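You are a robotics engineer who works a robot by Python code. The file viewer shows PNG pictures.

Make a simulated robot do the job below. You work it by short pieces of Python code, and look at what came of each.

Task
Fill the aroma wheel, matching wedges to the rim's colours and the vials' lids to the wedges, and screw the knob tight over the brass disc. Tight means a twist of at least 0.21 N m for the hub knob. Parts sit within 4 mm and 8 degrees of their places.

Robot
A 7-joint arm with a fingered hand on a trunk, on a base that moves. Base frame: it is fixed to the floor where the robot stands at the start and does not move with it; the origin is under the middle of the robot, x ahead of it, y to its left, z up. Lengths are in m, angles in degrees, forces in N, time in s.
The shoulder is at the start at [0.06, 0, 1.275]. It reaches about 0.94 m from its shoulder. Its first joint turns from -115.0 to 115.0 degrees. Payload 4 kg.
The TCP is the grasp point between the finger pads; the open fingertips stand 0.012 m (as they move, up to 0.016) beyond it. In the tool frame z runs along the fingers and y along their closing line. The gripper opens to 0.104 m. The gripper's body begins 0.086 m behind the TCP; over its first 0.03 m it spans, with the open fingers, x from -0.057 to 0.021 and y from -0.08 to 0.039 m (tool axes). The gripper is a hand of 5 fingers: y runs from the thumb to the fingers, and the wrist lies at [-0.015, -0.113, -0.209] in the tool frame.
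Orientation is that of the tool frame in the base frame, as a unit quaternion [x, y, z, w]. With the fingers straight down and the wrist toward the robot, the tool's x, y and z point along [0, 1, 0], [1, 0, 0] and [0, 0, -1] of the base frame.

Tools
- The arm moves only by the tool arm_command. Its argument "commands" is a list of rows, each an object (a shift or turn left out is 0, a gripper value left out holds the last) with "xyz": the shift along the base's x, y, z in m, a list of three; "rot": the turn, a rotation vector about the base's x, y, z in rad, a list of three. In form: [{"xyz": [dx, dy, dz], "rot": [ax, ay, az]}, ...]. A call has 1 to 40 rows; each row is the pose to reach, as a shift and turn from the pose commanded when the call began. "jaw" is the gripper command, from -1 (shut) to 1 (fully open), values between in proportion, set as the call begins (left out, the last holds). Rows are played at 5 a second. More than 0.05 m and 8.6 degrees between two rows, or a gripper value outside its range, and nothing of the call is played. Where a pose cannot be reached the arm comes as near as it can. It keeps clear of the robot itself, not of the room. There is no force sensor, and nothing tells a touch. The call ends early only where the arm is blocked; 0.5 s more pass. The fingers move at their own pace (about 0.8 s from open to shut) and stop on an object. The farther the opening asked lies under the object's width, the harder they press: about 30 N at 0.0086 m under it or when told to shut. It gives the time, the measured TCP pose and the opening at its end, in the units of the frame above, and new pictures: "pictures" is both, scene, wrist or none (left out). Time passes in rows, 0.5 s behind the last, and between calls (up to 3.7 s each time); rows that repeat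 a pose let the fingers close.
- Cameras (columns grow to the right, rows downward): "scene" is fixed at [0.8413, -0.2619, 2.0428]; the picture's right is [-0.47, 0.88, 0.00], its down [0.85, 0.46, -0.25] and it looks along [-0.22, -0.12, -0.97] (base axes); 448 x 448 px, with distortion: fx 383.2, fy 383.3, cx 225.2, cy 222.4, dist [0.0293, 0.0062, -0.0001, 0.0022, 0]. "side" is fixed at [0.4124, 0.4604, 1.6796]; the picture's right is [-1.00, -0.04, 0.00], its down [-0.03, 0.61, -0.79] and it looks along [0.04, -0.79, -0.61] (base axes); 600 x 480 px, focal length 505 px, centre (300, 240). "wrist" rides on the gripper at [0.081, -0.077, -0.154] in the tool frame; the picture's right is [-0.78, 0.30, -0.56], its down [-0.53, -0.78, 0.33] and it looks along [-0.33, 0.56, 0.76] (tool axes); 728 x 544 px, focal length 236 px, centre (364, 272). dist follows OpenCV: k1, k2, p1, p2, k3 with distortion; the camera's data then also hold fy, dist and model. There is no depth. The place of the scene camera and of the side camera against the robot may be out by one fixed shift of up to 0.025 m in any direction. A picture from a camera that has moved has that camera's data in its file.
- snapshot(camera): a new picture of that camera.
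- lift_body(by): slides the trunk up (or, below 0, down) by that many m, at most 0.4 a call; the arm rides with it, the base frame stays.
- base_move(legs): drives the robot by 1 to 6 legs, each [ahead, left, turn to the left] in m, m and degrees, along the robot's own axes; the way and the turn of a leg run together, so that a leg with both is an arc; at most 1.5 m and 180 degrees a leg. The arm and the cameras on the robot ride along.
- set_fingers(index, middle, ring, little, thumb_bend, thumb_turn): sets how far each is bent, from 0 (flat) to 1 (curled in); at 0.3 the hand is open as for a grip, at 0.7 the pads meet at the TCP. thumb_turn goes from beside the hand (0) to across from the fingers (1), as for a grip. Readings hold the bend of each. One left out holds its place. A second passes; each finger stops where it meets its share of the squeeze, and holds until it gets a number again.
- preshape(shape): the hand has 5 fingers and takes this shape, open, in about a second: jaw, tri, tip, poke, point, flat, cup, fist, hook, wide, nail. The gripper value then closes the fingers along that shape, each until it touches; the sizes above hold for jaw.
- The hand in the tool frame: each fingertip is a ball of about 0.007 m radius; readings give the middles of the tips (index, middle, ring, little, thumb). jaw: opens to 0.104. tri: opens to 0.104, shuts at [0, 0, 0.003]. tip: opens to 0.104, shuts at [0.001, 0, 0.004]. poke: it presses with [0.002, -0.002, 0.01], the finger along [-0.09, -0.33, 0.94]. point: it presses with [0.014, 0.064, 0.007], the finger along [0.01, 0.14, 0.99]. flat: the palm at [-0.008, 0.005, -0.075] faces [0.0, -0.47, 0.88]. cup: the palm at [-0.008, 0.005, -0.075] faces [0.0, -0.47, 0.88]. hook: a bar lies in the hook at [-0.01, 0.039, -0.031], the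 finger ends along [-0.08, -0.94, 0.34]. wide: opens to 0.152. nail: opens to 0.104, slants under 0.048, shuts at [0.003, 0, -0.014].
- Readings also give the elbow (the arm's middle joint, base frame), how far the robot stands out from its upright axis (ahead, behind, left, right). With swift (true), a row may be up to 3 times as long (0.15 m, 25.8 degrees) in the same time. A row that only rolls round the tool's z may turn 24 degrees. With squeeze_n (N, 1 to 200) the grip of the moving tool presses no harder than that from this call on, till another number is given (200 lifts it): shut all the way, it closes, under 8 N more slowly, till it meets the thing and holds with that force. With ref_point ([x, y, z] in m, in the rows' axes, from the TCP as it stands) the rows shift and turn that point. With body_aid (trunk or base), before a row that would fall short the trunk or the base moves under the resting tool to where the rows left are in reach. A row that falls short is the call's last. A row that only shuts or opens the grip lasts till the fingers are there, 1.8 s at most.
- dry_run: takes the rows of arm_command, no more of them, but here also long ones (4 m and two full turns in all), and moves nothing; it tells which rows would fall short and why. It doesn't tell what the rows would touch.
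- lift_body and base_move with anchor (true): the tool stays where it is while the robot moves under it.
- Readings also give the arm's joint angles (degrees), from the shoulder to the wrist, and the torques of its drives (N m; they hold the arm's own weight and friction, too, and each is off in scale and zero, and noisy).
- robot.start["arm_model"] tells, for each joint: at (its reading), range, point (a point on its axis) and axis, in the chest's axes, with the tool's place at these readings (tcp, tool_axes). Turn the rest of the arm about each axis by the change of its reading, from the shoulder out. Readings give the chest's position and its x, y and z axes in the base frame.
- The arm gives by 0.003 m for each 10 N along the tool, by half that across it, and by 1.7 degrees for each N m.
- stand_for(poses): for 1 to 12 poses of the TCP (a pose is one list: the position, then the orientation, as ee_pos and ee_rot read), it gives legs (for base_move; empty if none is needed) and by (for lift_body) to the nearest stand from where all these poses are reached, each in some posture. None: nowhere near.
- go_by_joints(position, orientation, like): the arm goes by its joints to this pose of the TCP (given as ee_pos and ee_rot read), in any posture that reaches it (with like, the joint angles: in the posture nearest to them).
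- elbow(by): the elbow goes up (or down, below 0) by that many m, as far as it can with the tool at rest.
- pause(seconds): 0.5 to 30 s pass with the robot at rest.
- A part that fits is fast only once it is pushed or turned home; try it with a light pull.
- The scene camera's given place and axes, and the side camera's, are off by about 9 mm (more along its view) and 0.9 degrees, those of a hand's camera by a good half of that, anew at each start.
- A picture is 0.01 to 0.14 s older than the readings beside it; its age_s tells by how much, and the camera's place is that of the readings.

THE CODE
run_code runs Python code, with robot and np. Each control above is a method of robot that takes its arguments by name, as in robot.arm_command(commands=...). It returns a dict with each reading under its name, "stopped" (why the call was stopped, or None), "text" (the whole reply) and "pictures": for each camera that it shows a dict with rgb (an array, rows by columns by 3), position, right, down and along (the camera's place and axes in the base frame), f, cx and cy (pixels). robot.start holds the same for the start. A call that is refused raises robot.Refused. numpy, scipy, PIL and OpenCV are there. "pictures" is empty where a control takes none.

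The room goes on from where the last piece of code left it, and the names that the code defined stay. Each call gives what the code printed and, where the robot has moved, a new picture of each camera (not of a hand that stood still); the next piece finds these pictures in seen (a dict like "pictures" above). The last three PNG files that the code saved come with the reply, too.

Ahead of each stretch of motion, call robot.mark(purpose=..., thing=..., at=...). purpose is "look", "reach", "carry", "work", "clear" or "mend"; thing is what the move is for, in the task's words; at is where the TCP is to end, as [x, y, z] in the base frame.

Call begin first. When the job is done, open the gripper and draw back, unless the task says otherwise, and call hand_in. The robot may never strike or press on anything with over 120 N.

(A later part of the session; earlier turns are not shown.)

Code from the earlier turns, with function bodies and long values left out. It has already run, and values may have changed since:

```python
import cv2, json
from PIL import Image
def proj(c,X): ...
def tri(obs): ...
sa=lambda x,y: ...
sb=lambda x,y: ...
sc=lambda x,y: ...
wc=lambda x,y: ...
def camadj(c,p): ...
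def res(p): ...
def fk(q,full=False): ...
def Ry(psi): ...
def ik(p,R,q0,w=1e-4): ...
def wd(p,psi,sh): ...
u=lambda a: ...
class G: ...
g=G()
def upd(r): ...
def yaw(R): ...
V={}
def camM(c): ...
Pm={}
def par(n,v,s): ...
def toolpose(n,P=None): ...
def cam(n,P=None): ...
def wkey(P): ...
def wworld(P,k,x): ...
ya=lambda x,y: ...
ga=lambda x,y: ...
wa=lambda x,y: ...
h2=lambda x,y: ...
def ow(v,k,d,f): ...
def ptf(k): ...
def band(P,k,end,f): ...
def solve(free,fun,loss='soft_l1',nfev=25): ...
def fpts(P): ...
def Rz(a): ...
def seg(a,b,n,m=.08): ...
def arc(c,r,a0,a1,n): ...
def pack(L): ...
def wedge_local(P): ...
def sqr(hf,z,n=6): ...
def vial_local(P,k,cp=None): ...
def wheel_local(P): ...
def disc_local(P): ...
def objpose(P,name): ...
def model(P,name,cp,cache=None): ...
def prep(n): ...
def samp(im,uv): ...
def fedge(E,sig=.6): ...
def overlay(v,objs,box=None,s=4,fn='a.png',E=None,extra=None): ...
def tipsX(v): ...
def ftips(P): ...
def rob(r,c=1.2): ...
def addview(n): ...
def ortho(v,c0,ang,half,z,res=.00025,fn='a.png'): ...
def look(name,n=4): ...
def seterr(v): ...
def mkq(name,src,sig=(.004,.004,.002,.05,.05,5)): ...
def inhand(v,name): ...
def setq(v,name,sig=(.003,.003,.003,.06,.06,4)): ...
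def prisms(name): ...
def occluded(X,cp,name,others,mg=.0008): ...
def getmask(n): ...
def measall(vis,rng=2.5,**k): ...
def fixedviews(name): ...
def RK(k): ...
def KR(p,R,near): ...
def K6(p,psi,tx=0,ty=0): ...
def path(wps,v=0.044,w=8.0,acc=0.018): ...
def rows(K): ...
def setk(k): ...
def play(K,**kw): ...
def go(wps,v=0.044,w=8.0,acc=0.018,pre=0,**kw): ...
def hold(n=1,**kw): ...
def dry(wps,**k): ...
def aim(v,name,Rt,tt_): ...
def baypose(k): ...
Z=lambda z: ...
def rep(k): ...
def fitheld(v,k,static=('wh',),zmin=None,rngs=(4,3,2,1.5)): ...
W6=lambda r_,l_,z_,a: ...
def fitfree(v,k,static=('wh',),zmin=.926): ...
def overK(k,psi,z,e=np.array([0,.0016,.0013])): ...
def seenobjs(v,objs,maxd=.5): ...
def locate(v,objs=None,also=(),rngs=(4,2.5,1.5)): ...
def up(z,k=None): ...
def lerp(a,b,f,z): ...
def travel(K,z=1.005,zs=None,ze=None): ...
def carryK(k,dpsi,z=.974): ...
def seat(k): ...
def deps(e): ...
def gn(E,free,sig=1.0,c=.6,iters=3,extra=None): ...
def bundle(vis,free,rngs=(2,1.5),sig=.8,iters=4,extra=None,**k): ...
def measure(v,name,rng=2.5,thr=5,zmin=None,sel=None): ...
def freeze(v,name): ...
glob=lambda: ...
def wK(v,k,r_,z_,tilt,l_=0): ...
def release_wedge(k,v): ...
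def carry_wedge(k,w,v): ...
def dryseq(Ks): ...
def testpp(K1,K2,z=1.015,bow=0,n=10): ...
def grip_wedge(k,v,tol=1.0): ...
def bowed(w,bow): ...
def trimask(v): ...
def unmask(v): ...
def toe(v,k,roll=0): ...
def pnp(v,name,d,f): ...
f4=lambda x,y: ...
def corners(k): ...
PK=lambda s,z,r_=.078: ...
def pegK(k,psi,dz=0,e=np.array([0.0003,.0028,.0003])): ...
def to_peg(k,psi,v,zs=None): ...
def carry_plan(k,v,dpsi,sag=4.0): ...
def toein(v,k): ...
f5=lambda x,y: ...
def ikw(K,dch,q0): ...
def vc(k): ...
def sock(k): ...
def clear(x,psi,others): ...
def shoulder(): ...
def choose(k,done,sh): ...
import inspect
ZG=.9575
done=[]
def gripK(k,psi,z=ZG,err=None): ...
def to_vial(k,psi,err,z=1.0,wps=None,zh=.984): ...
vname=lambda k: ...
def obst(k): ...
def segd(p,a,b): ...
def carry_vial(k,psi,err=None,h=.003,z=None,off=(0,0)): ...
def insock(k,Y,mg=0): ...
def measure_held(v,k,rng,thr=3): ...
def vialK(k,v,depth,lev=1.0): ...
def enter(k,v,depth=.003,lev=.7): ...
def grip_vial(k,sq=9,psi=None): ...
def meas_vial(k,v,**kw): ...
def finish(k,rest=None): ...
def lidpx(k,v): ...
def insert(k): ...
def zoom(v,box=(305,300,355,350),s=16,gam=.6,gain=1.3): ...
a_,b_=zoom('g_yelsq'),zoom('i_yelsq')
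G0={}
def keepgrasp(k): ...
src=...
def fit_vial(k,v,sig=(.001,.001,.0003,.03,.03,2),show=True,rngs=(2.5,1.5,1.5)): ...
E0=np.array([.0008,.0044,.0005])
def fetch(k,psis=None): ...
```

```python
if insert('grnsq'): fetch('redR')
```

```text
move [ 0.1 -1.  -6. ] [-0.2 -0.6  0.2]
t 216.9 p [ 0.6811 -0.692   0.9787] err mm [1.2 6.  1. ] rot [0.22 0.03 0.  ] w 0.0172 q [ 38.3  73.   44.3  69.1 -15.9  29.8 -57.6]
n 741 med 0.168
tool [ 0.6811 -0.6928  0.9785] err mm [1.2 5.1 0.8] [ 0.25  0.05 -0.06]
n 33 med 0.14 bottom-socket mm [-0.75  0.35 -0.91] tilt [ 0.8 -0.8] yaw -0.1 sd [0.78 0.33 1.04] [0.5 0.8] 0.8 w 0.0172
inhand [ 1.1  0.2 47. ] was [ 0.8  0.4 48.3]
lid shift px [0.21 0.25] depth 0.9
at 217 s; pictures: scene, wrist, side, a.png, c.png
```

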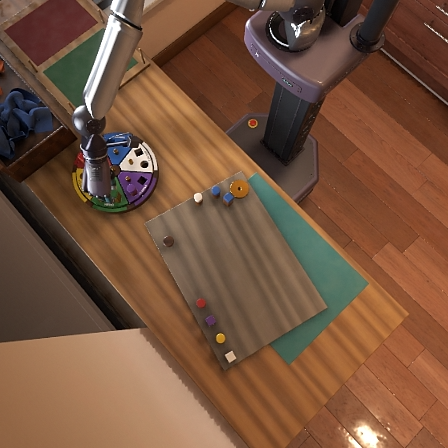

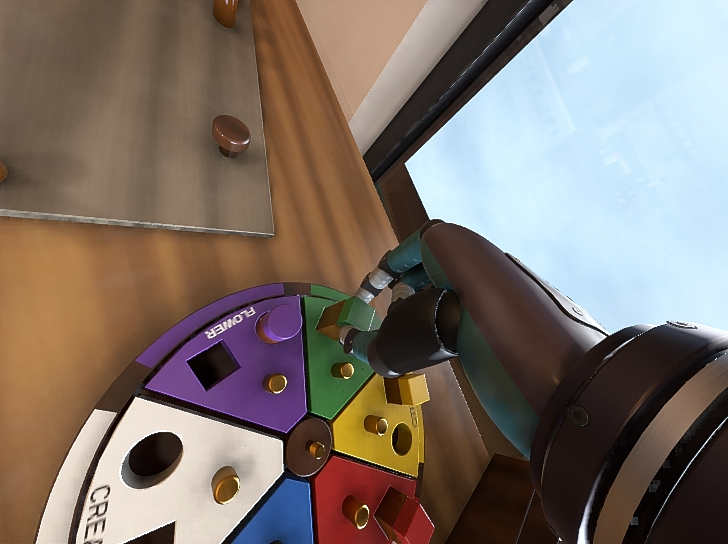

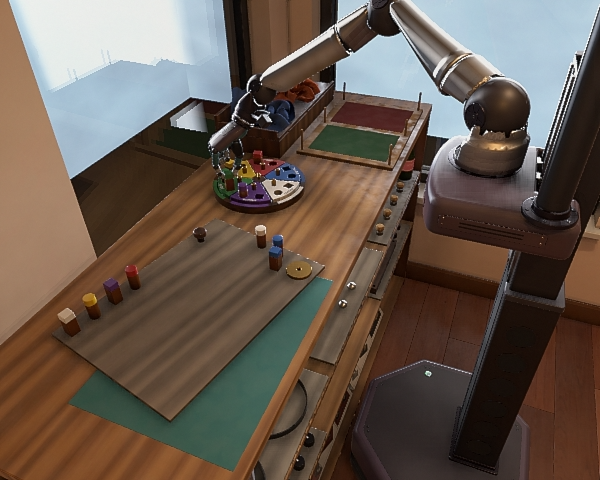

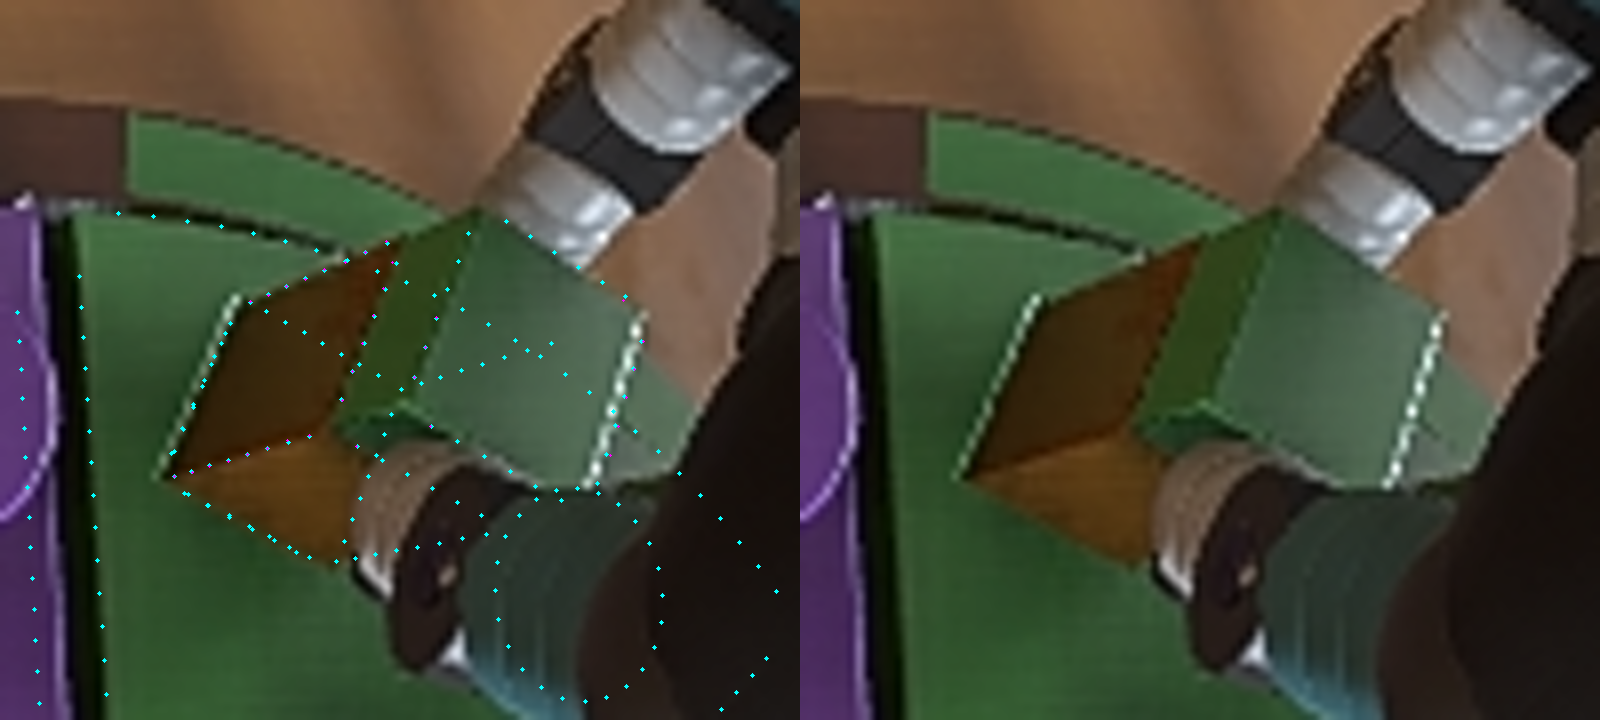

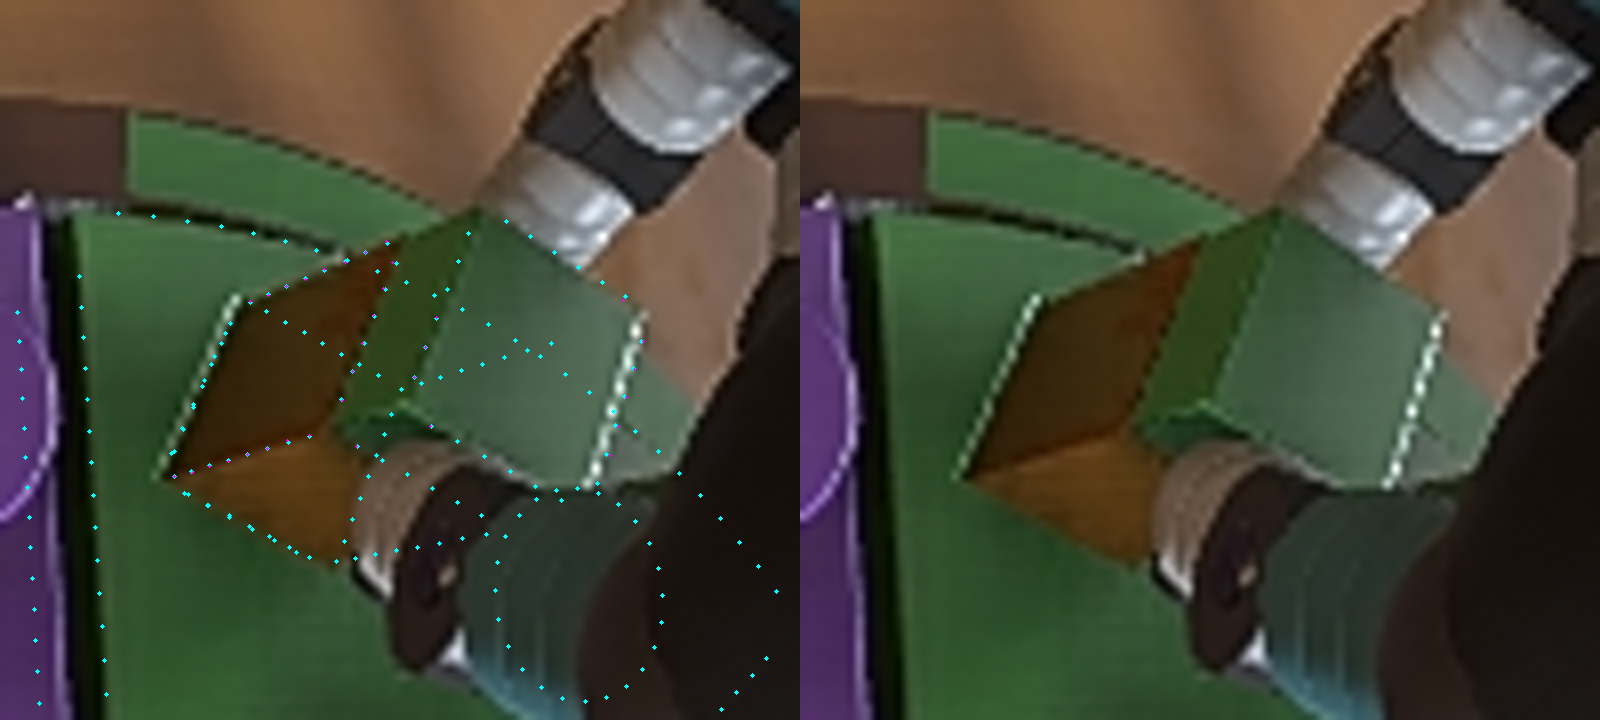

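```python
def insert(k):
    a=lidpx(k,'i_'+k); w0=g.r['gripper_width']; enter(k,'i_'+k,depth=.004); meas_vial(k,'j_'+k,sig=(.001,.001,.001,.03,.03,3)); b=lidpx(k,'j_'+k)
    g.ht[2]=G0[k]['ht'][2]; d=np.linalg.norm(a-b,axis=1); dep=sock(k)[0][2]-(g.cp[2]+g.err[2]-g.ht[2]); print('lid shift px',d.round(2),'depth',round(dep*1e3,1))
    import shutil; shutil.copy('a.png','c.png')
    if d[0]<.7 and d[1]<1.2 and dep>.002 and abs(g.r['gripper_width']-w0)<.001: finish(k); return True
    return False
g.ht[2]=G0['grnsq']['ht'][2]; finish('grnsq'); fetch('redR')
```

```text
t 218.0 p [ 0.6823 -0.6933  0.9621] err mm [1.9 4.9 1.2] rot [-0.13  0.12  0.  ] w 0.0172 q [ 37.9  74.8  43.9  68.5 -16.3  28.4 -58.4]
t 219.5 p [ 0.6823 -0.6933  0.9621] err mm [1.9 4.9 1.2] rot [-0.13  0.12  0.  ] w 0.032 q [ 37.9  74.8  43.9  68.5 -16.3  28.4 -58.3]
redR [(np.float64(4.0), -5, np.float64(18.9), np.float64(0.628)), (np.float64(-54.0), -14, np.float64(8.2), np.float64(0.511))]
every row is in reach

t 223.3 p [ 0.8325 -0.3263  0.9841] err mm [1.6 3.7 0.6] rot [-0.08  0.08 -0.03] w 0.032 q [-27.6  70.1  -2.   54.6  -3.3  18.4   7.5]
n 234 med 0.213
tool [ 0.8324 -0.3264  0.9835] err mm [1.4 3.7 0. ] [-0.08  0.16  0.1 ]
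dv [-1.6187  0.1766 -0.6105]
vial [ 0.8328 -0.3251  0.    ]
t 224.4 p [ 0.832  -0.3243  0.9587] err mm [1.4 5.  1.2] rot [-0.08  0.08 -0.03] w 0.032 q [-27.9  73.1  -2.3  53.2  -3.3  16.8   7.9]
t 225.8 p [ 0.832  -0.3242  0.9584] err mm [1.4 5.1 0.9] rot [-0.08  0.08 -0.03] w 0.0185 q [-27.9  73.1  -2.3  53.2  -3.3  16.8   8. ]
n 222 med 0.243
tool [ 0.8316 -0.3247  0.9585] err mm [1.  4.6 1. ] [-0.12  0.14  0.1 ]
q [ 0.8309 -0.3258  0.9093  0.0003 -0.0101 -0.001 ] inhand [-1.  -0.6 49.2] tips [[  0.1  14.8   4.9]
 [ -0.6 -19.2   3.1]]
grasp inhand [-0.8 -0.6 49.2] [ 0.2 -0.6]
near 0.021896065145944114 z 1.028
every row is in reach

t 230.8 p [ 0.5783 -0.832   0.9847] err mm [1.5 5.7 0.1] rot [-0.04  0.11 -0.25] w 0.0164 q [  9.2  56.8 -15.6  86.9   5.2   2.2  16.4]
n 881 med 0.201
tool [ 0.5775 -0.8326  0.9846] err mm [ 0.7  5.1 -0.1] [-0.05  0.02 -0.2 ]
n 32 med 0.2 bottom-socket mm [-0.03  0.53  2.96] tilt [-0.7  0.1] yaw 37.9 sd [0.25 0.3  0.29] [0.4 0.5] 2.0 w 0.0164
inhand [-0.8 -0.5 49.1] was [-0.8 -0.6 49.2]
at 231 s; pictures: scene, wrist, side, b.png, a.png
```

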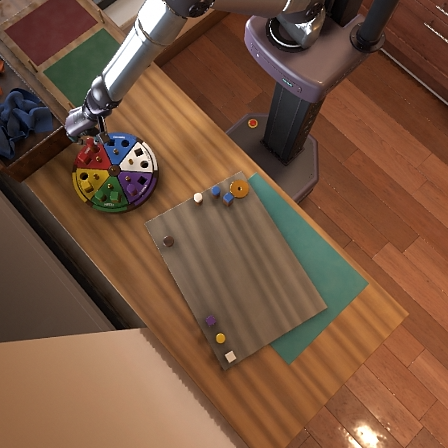

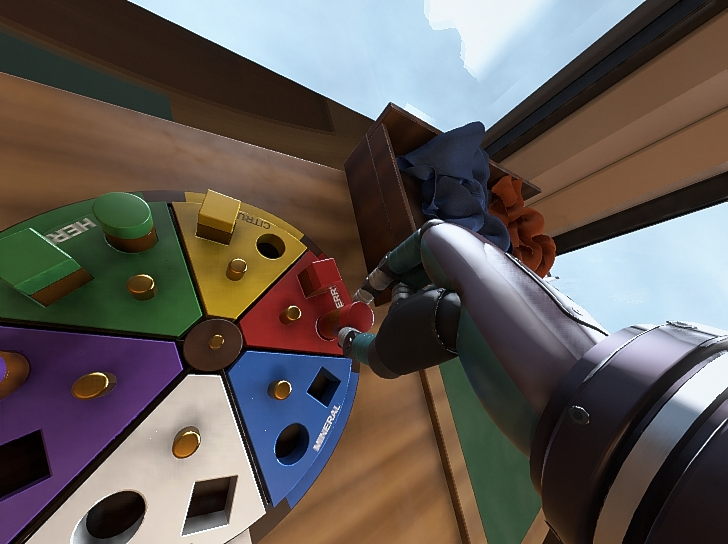

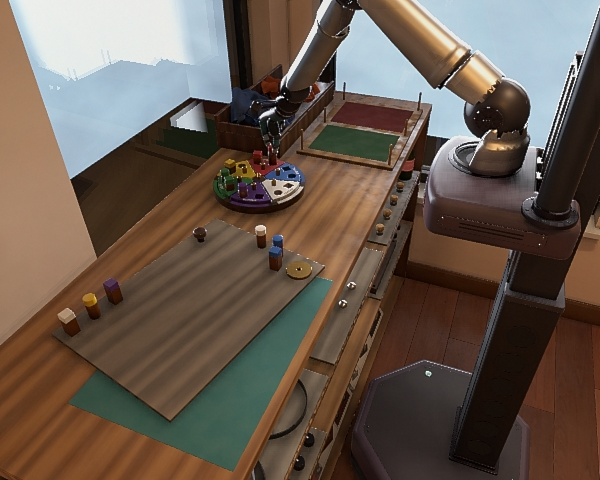

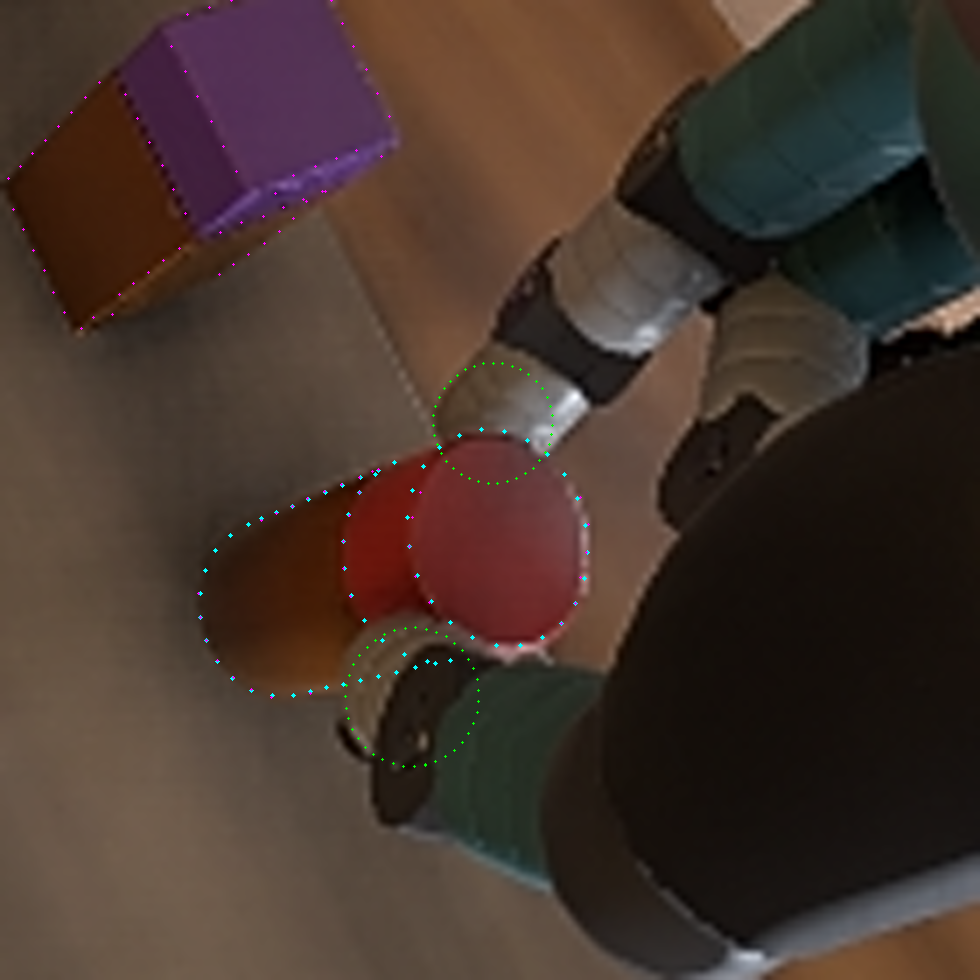

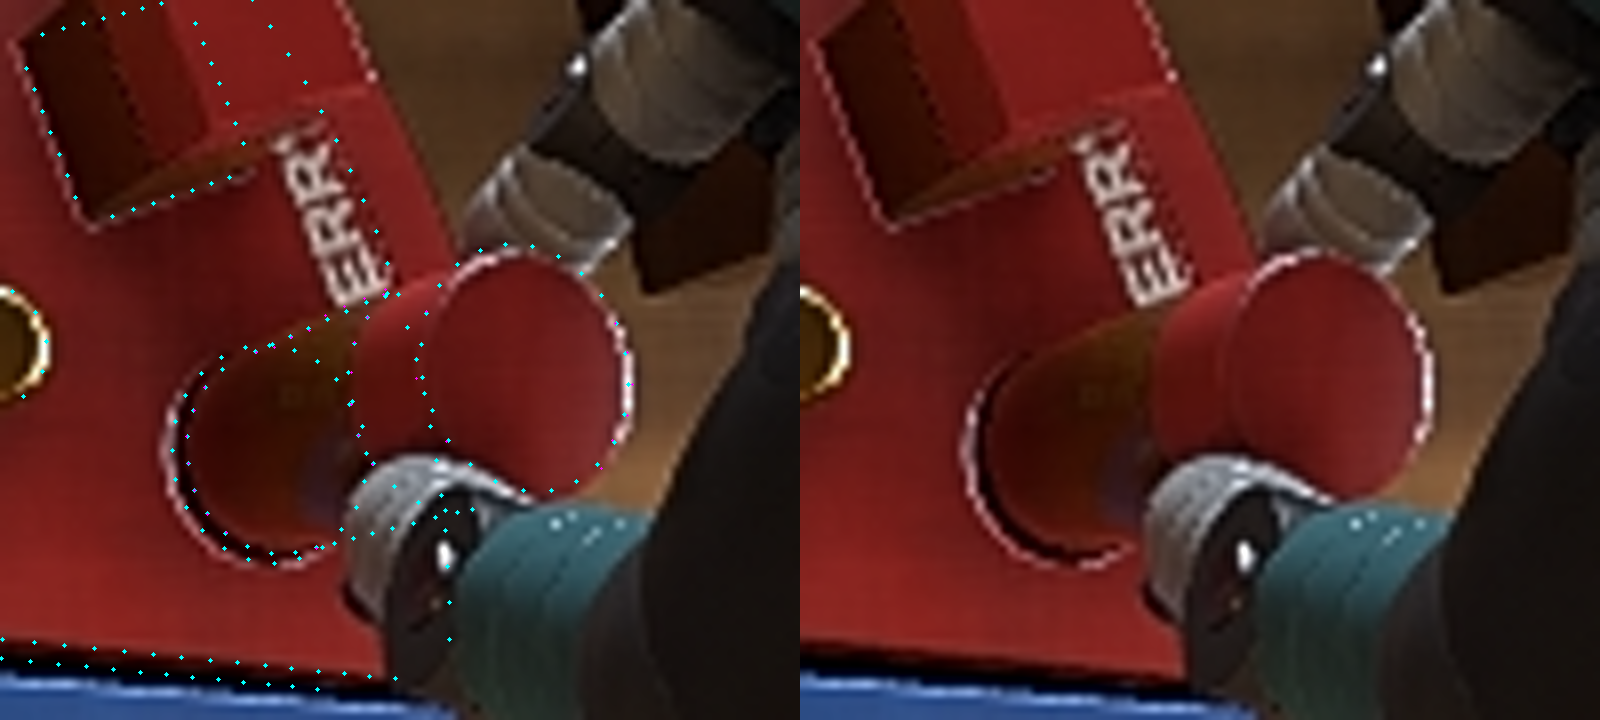

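```python
if insert('redR'): fetch('whR')
```

```text
move [-0. -1. -7.] [ 0.   0.5 -0.1]
t 232.2 p [ 0.5781 -0.8318  0.979 ] err mm [1.3 6.9 1.3] rot [ 0.31  0.12 -0.25] w 0.0164 q [ 10.2  57.5 -14.5  86.3   5.2   2.2  16.2]
n 873 med 0.186
tool [ 0.5782 -0.8326  0.9782] err mm [1.4 6.  0.5] [ 0.22 -0.06 -0.21]
n 26 med 0.34 bottom-socket mm [ 0.52  1.05 -3.28] tilt [-0.2  0.1] yaw 37.9 sd [0.37 0.77 0.83] [0.9 0.7] 3.0 w 0.0164
inhand [-1.1 -0.6 49. ] was [-0.8 -0.5 49.1]
lid shift px [0.28 0.28] depth 3.4
t 233.4 p [ 0.5783 -0.8344  0.9627] err mm [1.9 4.9 0.7] rot [ 0.31  0.12 -0.25] w 0.0164 q [ 10.5  59.6 -14.2  85.6   5.3   0.8  16.3]
t 234.8 p [ 0.5782 -0.8343  0.9623] err mm [1.8 5.  0.3] rot [ 0.31  0.12 -0.25] w 0.0322 q [ 10.4  59.7 -14.2  85.6   5.4   0.8  16.3]
whR [(np.float64(-10.0), -5, np.float64(12.9), np.float64(0.366)), (np.float64(-22.0), 7, np.float64(48.7), np.float64(0.405))]
every row is in reach

t 238.1 p [ 0.5722 -0.4753  0.9855] err mm [2.4 6.2 2. ] rot [-0.13  0.34 -0.3 ] w 0.0319 q [-17.8  44.   -5.3 117.8   1.5 -18.3   5. ]
n 425 med 0.233
tool [ 0.572  -0.4753  0.9844] err mm [2.2 6.2 0.9] [-0.24  0.41 -0.27]
dv [-1.0172  0.1332  0.2089]
vial [ 0.5717 -0.4766  0.    ]
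t 239.3 p [ 0.57   -0.4776  0.9573] err mm [1.4 5.6 0.7] rot [-0.13  0.34 -0.3 ] w 0.0319 q [-17.2  48.8  -5.2 116.8   0.4 -22.    6. ]
t 240.7 p [ 0.5699 -0.4775  0.9571] err mm [1.3 5.7 0.5] rot [-0.13  0.34 -0.3 ] w 0.0178 q [-17.2  48.8  -5.2 116.8   0.4 -22.    6. ]
n 275 med 0.221
tool [ 0.57   -0.4787  0.9573] err mm [1.4 4.5 0.7] [-0.28  0.37 -0.27]
q [ 0.5707 -0.4763  0.9093 -0.0019 -0.0219 -0.0021] inhand [ 2.8  0.5 47.9] tips [[  0.7  15.4   4.1]
 [  0.3 -17.4   2.9]]
grasp inhand [ 2.8  0.4 47.9] [-0.1 -1.3]
near 0.05846411388778281 z 1.014
every row is in reach

t 243.7 p [ 0.5465 -0.6791  0.9858] err mm [0.2 5.  2.4] rot [-0.    0.41 -0.17] w 0.0178 q [ 18.2  46.5   4.7 110.  -18.8 -13.    6.8]
n 616 med 0.178
tool [ 0.5467 -0.679   0.985 ] err mm [0.4 5.1 1.6] [-0.03  0.46 -0.06]
n 35 med 0.16 bottom-socket mm [-0.8   0.85  4.51] tilt [-0.1 -0.8] yaw 24.1 sd [0.29 0.27 0.29] [0.3 0.5] 2.0 w 0.0178
inhand [ 3.   0.3 48. ] was [ 2.8  0.4 47.9]
at 244 s; pictures: scene, wrist, side, c.png, b.png, a.png
```

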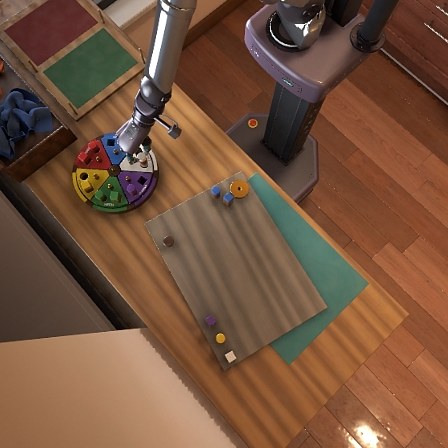

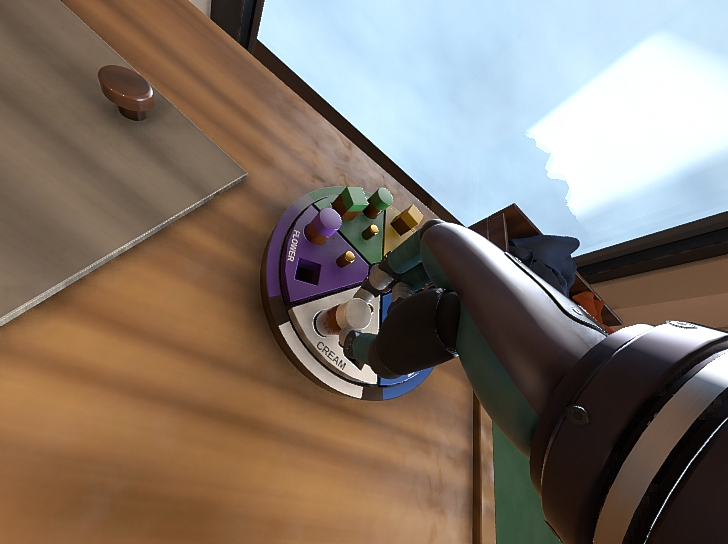

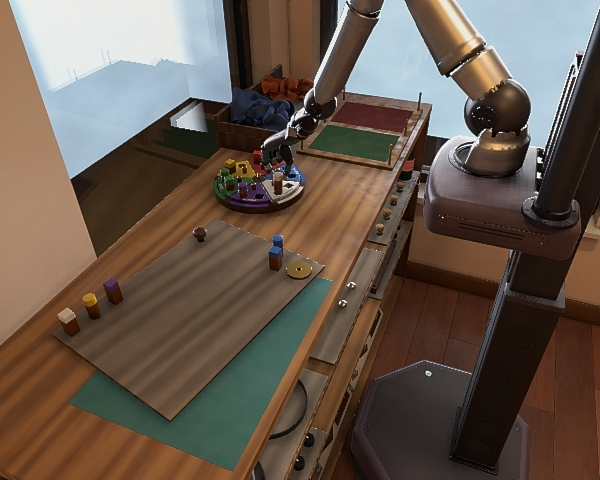

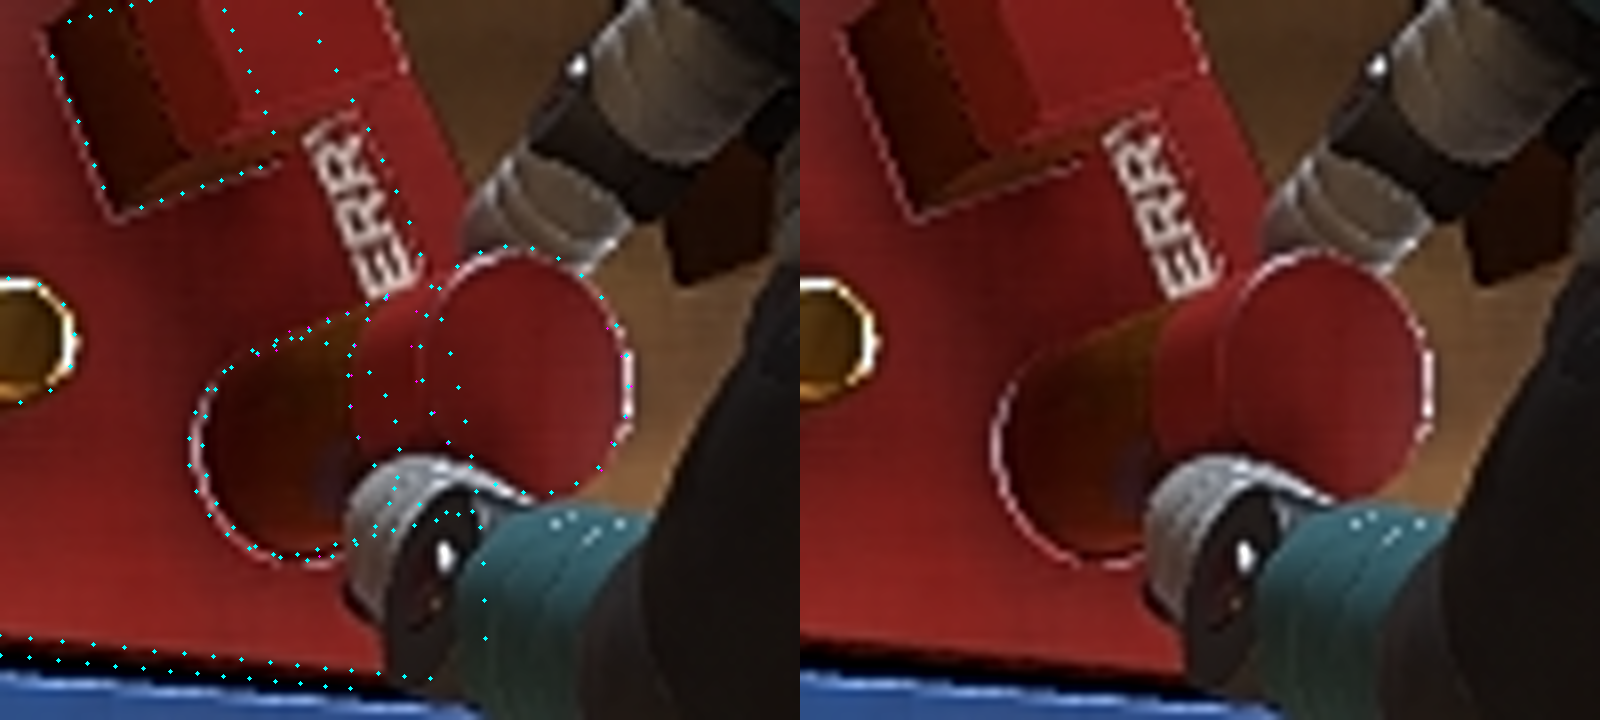

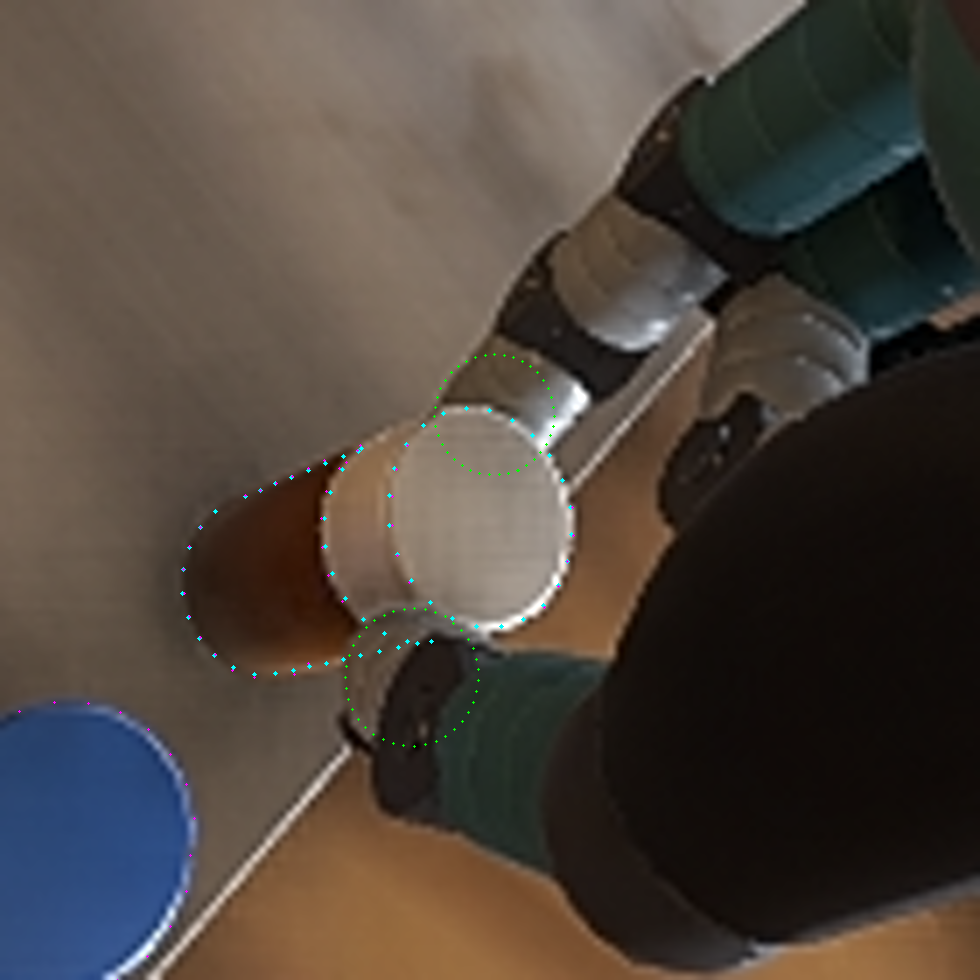

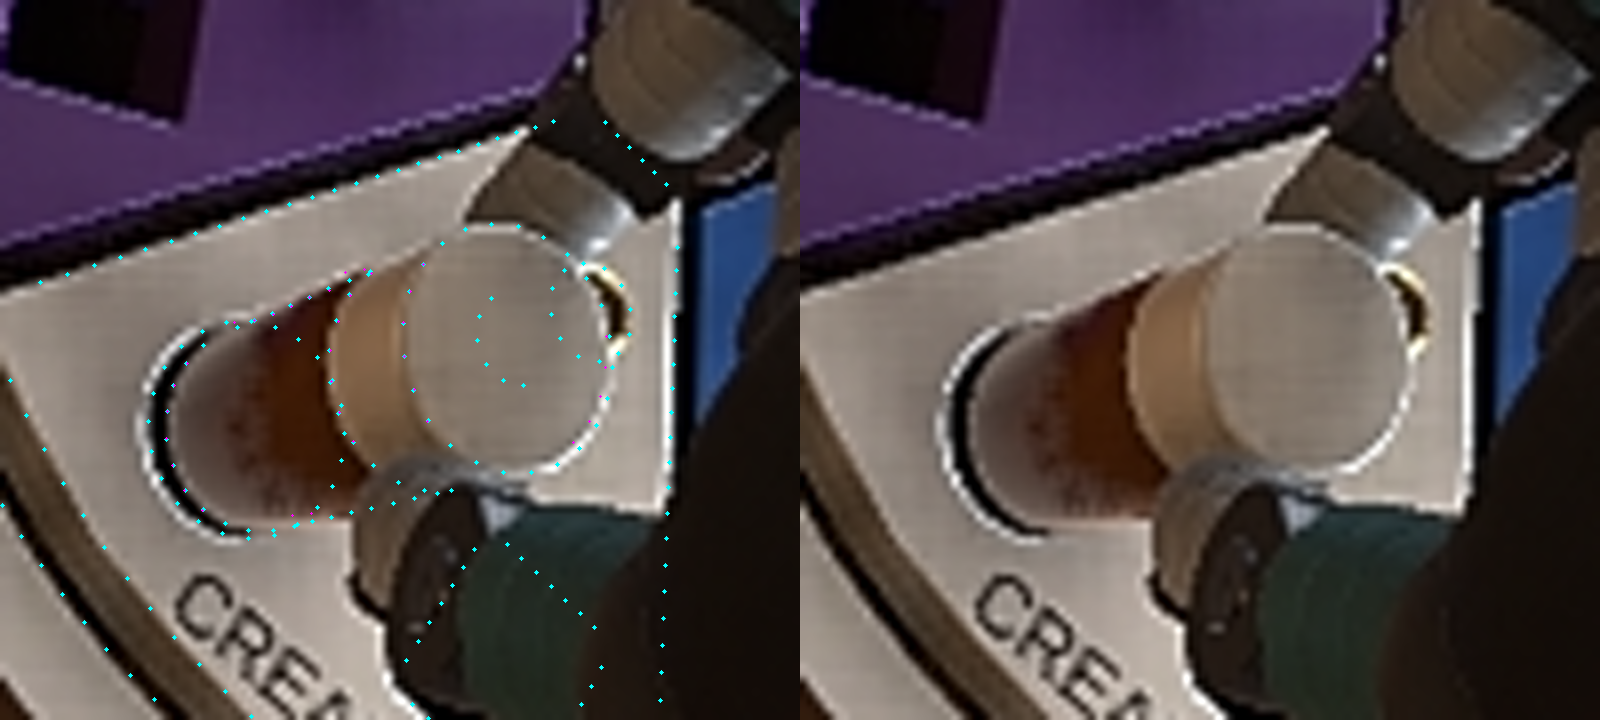

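```python
E0=np.array([.0009,.0048,.0006])
_gripK=gripK
def gripK(k,psi,z=ZG,err=None): return _gripK(k,psi,z,(.5*g.err+.5*E0) if err is None else err)
if insert('whR'): fetch('blusq')
```

```text
move [ 1.2 -0.9 -8.5] [0.  0.  0.5]
t 245.0 p [ 0.549  -0.6804  0.9762] err mm [1.4 4.6 1.3] rot [-0.04 -0.12 -0.17] w 0.0181 q [ 17.9  48.1   4.3 109.2 -18.6 -13.8   6.6]
n 607 med 0.196
tool [ 0.5486 -0.6805  0.9757] err mm [1.  4.5 0.8] [-0.07 -0.07 -0.04]
n 27 med 0.29 bottom-socket mm [ 0.66 -1.04 -4.86] tilt [-1.   0.5] yaw 24.1 sd [0.43 0.67 0.82] [0.8 0.6] 3.0 w 0.0181
inhand [ 2.4  0.1 48.1] was [ 3.   0.3 48. ]
lid shift px [1.16 0.03] depth 4.7
at 245 s; pictures: scene, wrist, side, a.png, c.png
```

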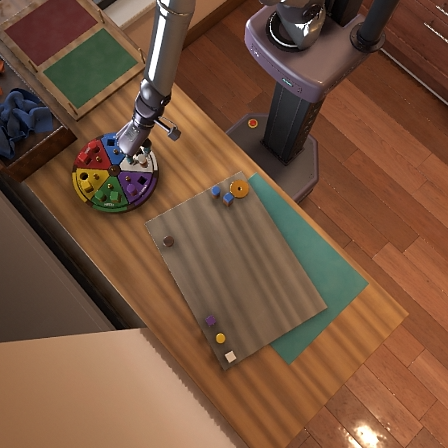

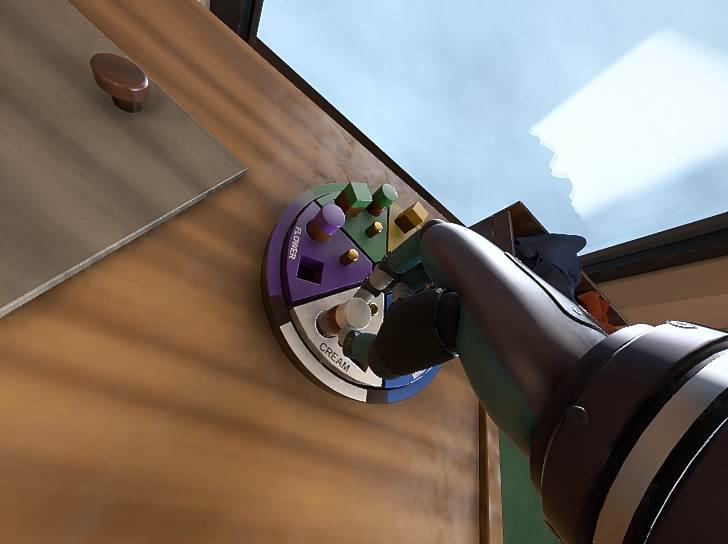

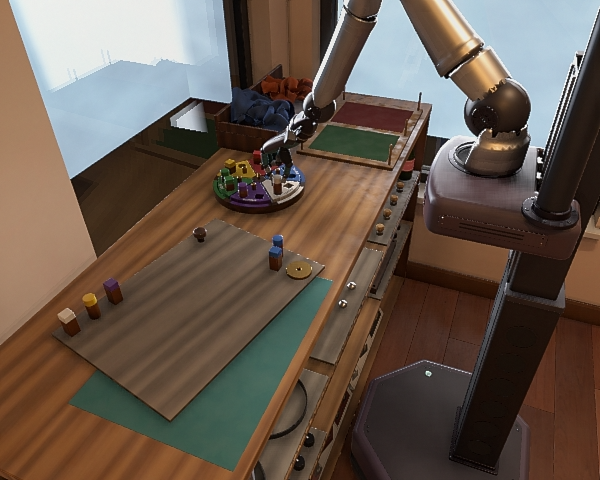

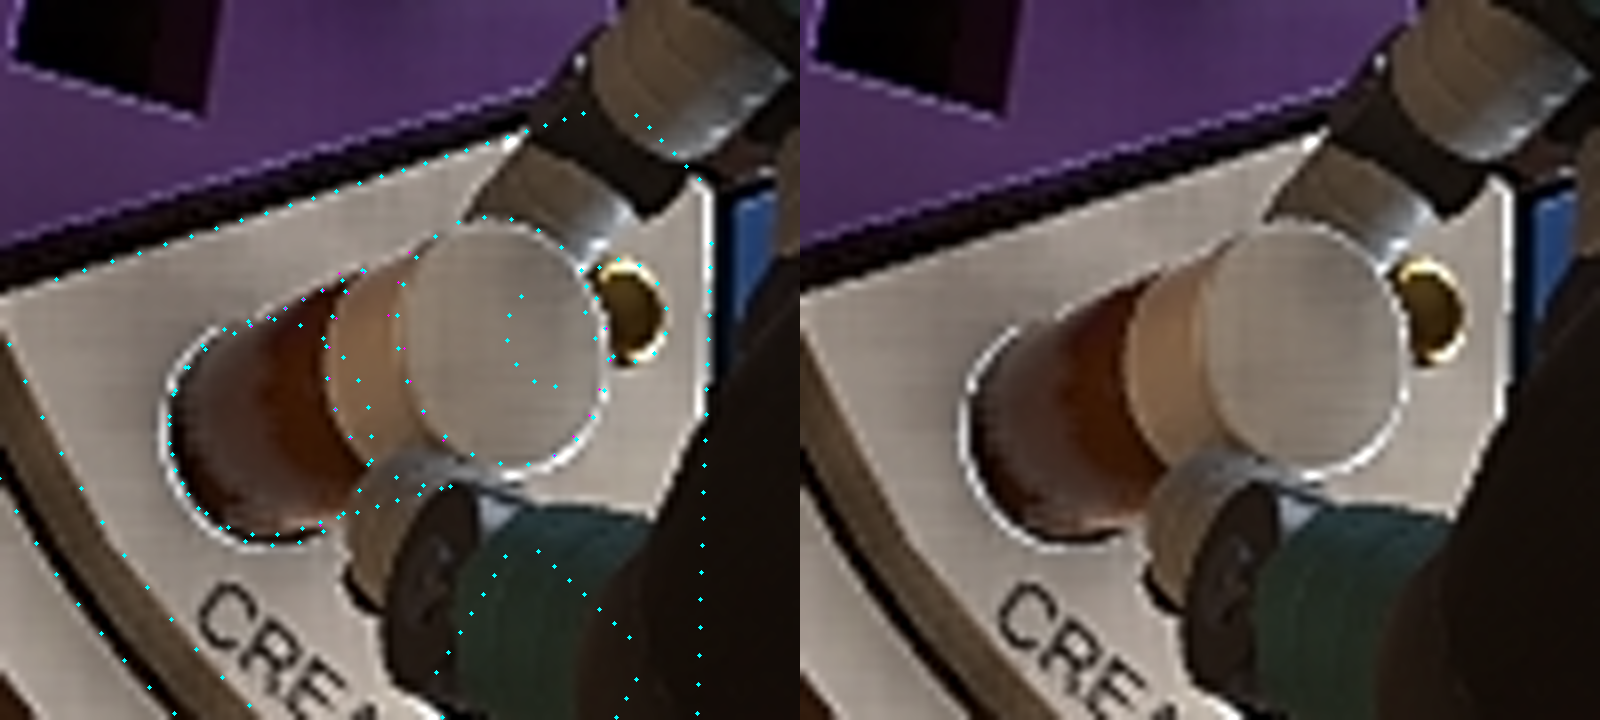

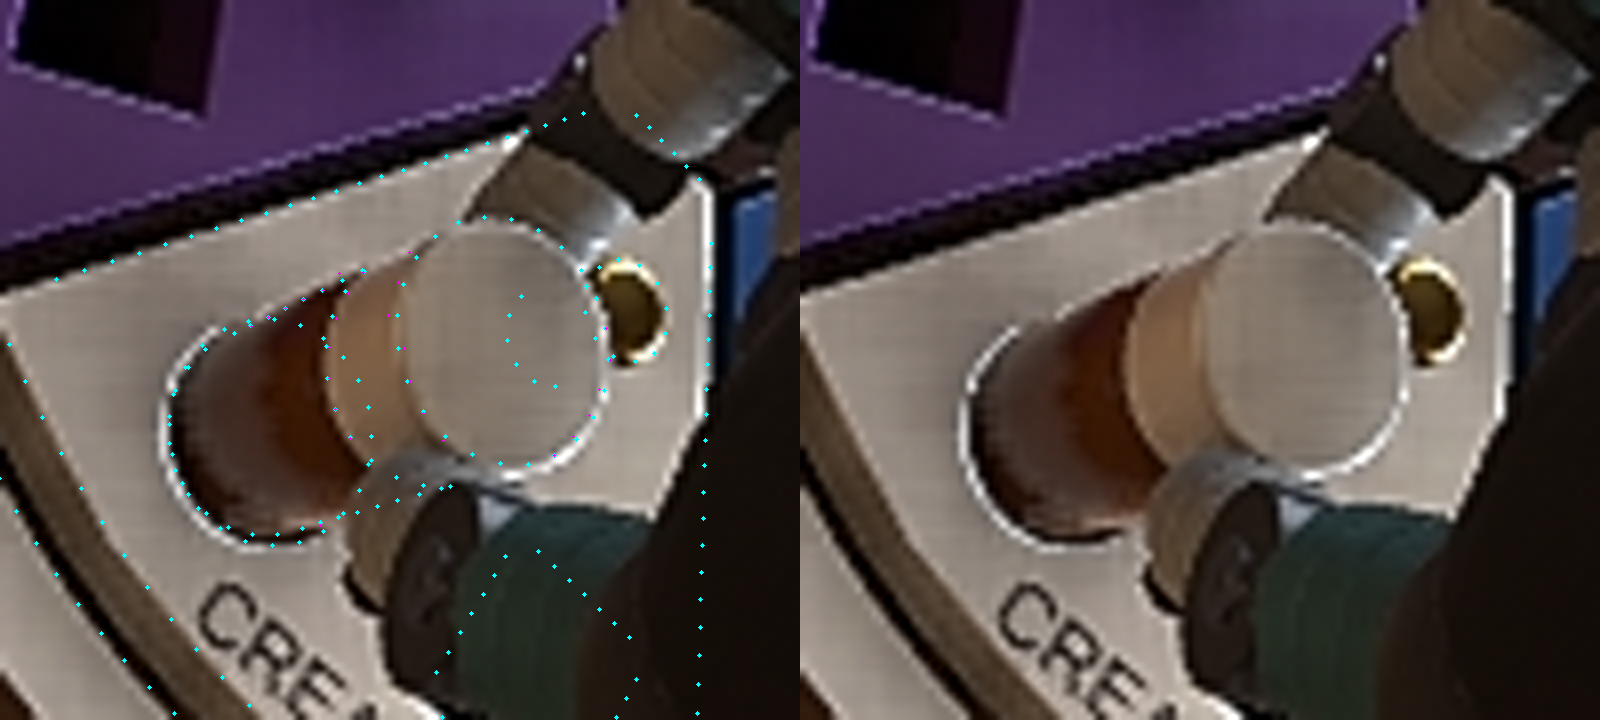

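```python
finish('whR'); fetch('blusq')
```

```text
t 245.9 p [ 0.5497 -0.6807  0.9624] err mm [2.5 3.6 2. ] rot [-0.04 -0.12 -0.17] w 0.0181 q [ 17.   50.4   3.4 108.5 -17.9 -15.5   6.3]
t 247.4 p [ 0.5492 -0.6804  0.9626] err mm [2.  3.9 2.2] rot [-0.04 -0.12 -0.17] w 0.0334 q [ 17.   50.4   3.3 108.6 -17.9 -15.6   6.3]
blusq [(np.float64(-20.476543728140086), -26, np.float64(21.1), np.float64(0.335)), (np.float64(-65.46463518580484), -25, np.float64(8.4), np.float64(0.468))]
every row is in reach

t 250.3 p [ 0.53   -0.3985  0.9854] err mm [1.5 4.6 2. ] rot [-0.01  0.41 -0.3 ] w 0.0327 q [-46.8  43.8 -18.7 124.3  29.4 -18.5   7.9]
n 248 med 0.165
tool [ 0.5296 -0.3996  0.9845] err mm [1.1 3.5 1.1] [-0.02  0.42 -0.23]
dv [ 0.2372 -1.0238  0.3022]
vial [  0.5307  -0.3985 -18.5692]
t 251.3 p [ 0.5288 -0.399   0.9583] err mm [0.  3.9 1.7] rot [-0.08  0.51 -0.14] w 0.0327 q [-42.8  48.2 -14.6 123.2  25.5 -23.    9.5]
t 253.0 p [ 0.5288 -0.399   0.9583] err mm [0.  3.9 1.7] rot [-0.08  0.51 -0.14] w 0.0193 q [-42.8  48.2 -14.6 123.2  25.5 -23.    9.5]
n 180 med 0.188
tool [ 0.5287 -0.3991  0.9582] err mm [-0.1  3.8  1.6] [-0.08  0.5  -0.14]
q [  0.5308  -0.3986   0.9093  -0.0144  -0.0365 -17.2825] inhand [ 1.3  2.3 48.9] tips [[ -0.3  15.2   2.7]
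 [  0.2 -17.8   3.1]]
grasp inhand [ 1.4  2.4 48.9] [-0.9 -2.2]
near 0.0006178109947024552 z 1.028
every row is in reach

t 256.4 p [ 0.5327 -0.803   0.9853] err mm [0.8 4.7 1. ] rot [ 0.09  0.14 -0.05] w 0.0171 q [ -2.9  55.3 -27.6  97.6  26.3   0.1  12.7]
n 1023 med 0.178
tool [ 0.5323 -0.8029  0.9841] err mm [ 0.4  4.8 -0.2] [-0.09  0.16  0.01]
n 42 med 0.15 bottom-socket mm [-0.75  1.17  2.58] tilt [-0.9 -0.1] yaw 1.6 sd [0.2  0.45 0.29] [0.5 0.3] 0.8 w 0.0171
inhand [ 1.8  1.2 49. ] was [ 1.4  2.4 48.9]
at 256 s; pictures: scene, wrist, side, b.png, a.png
```

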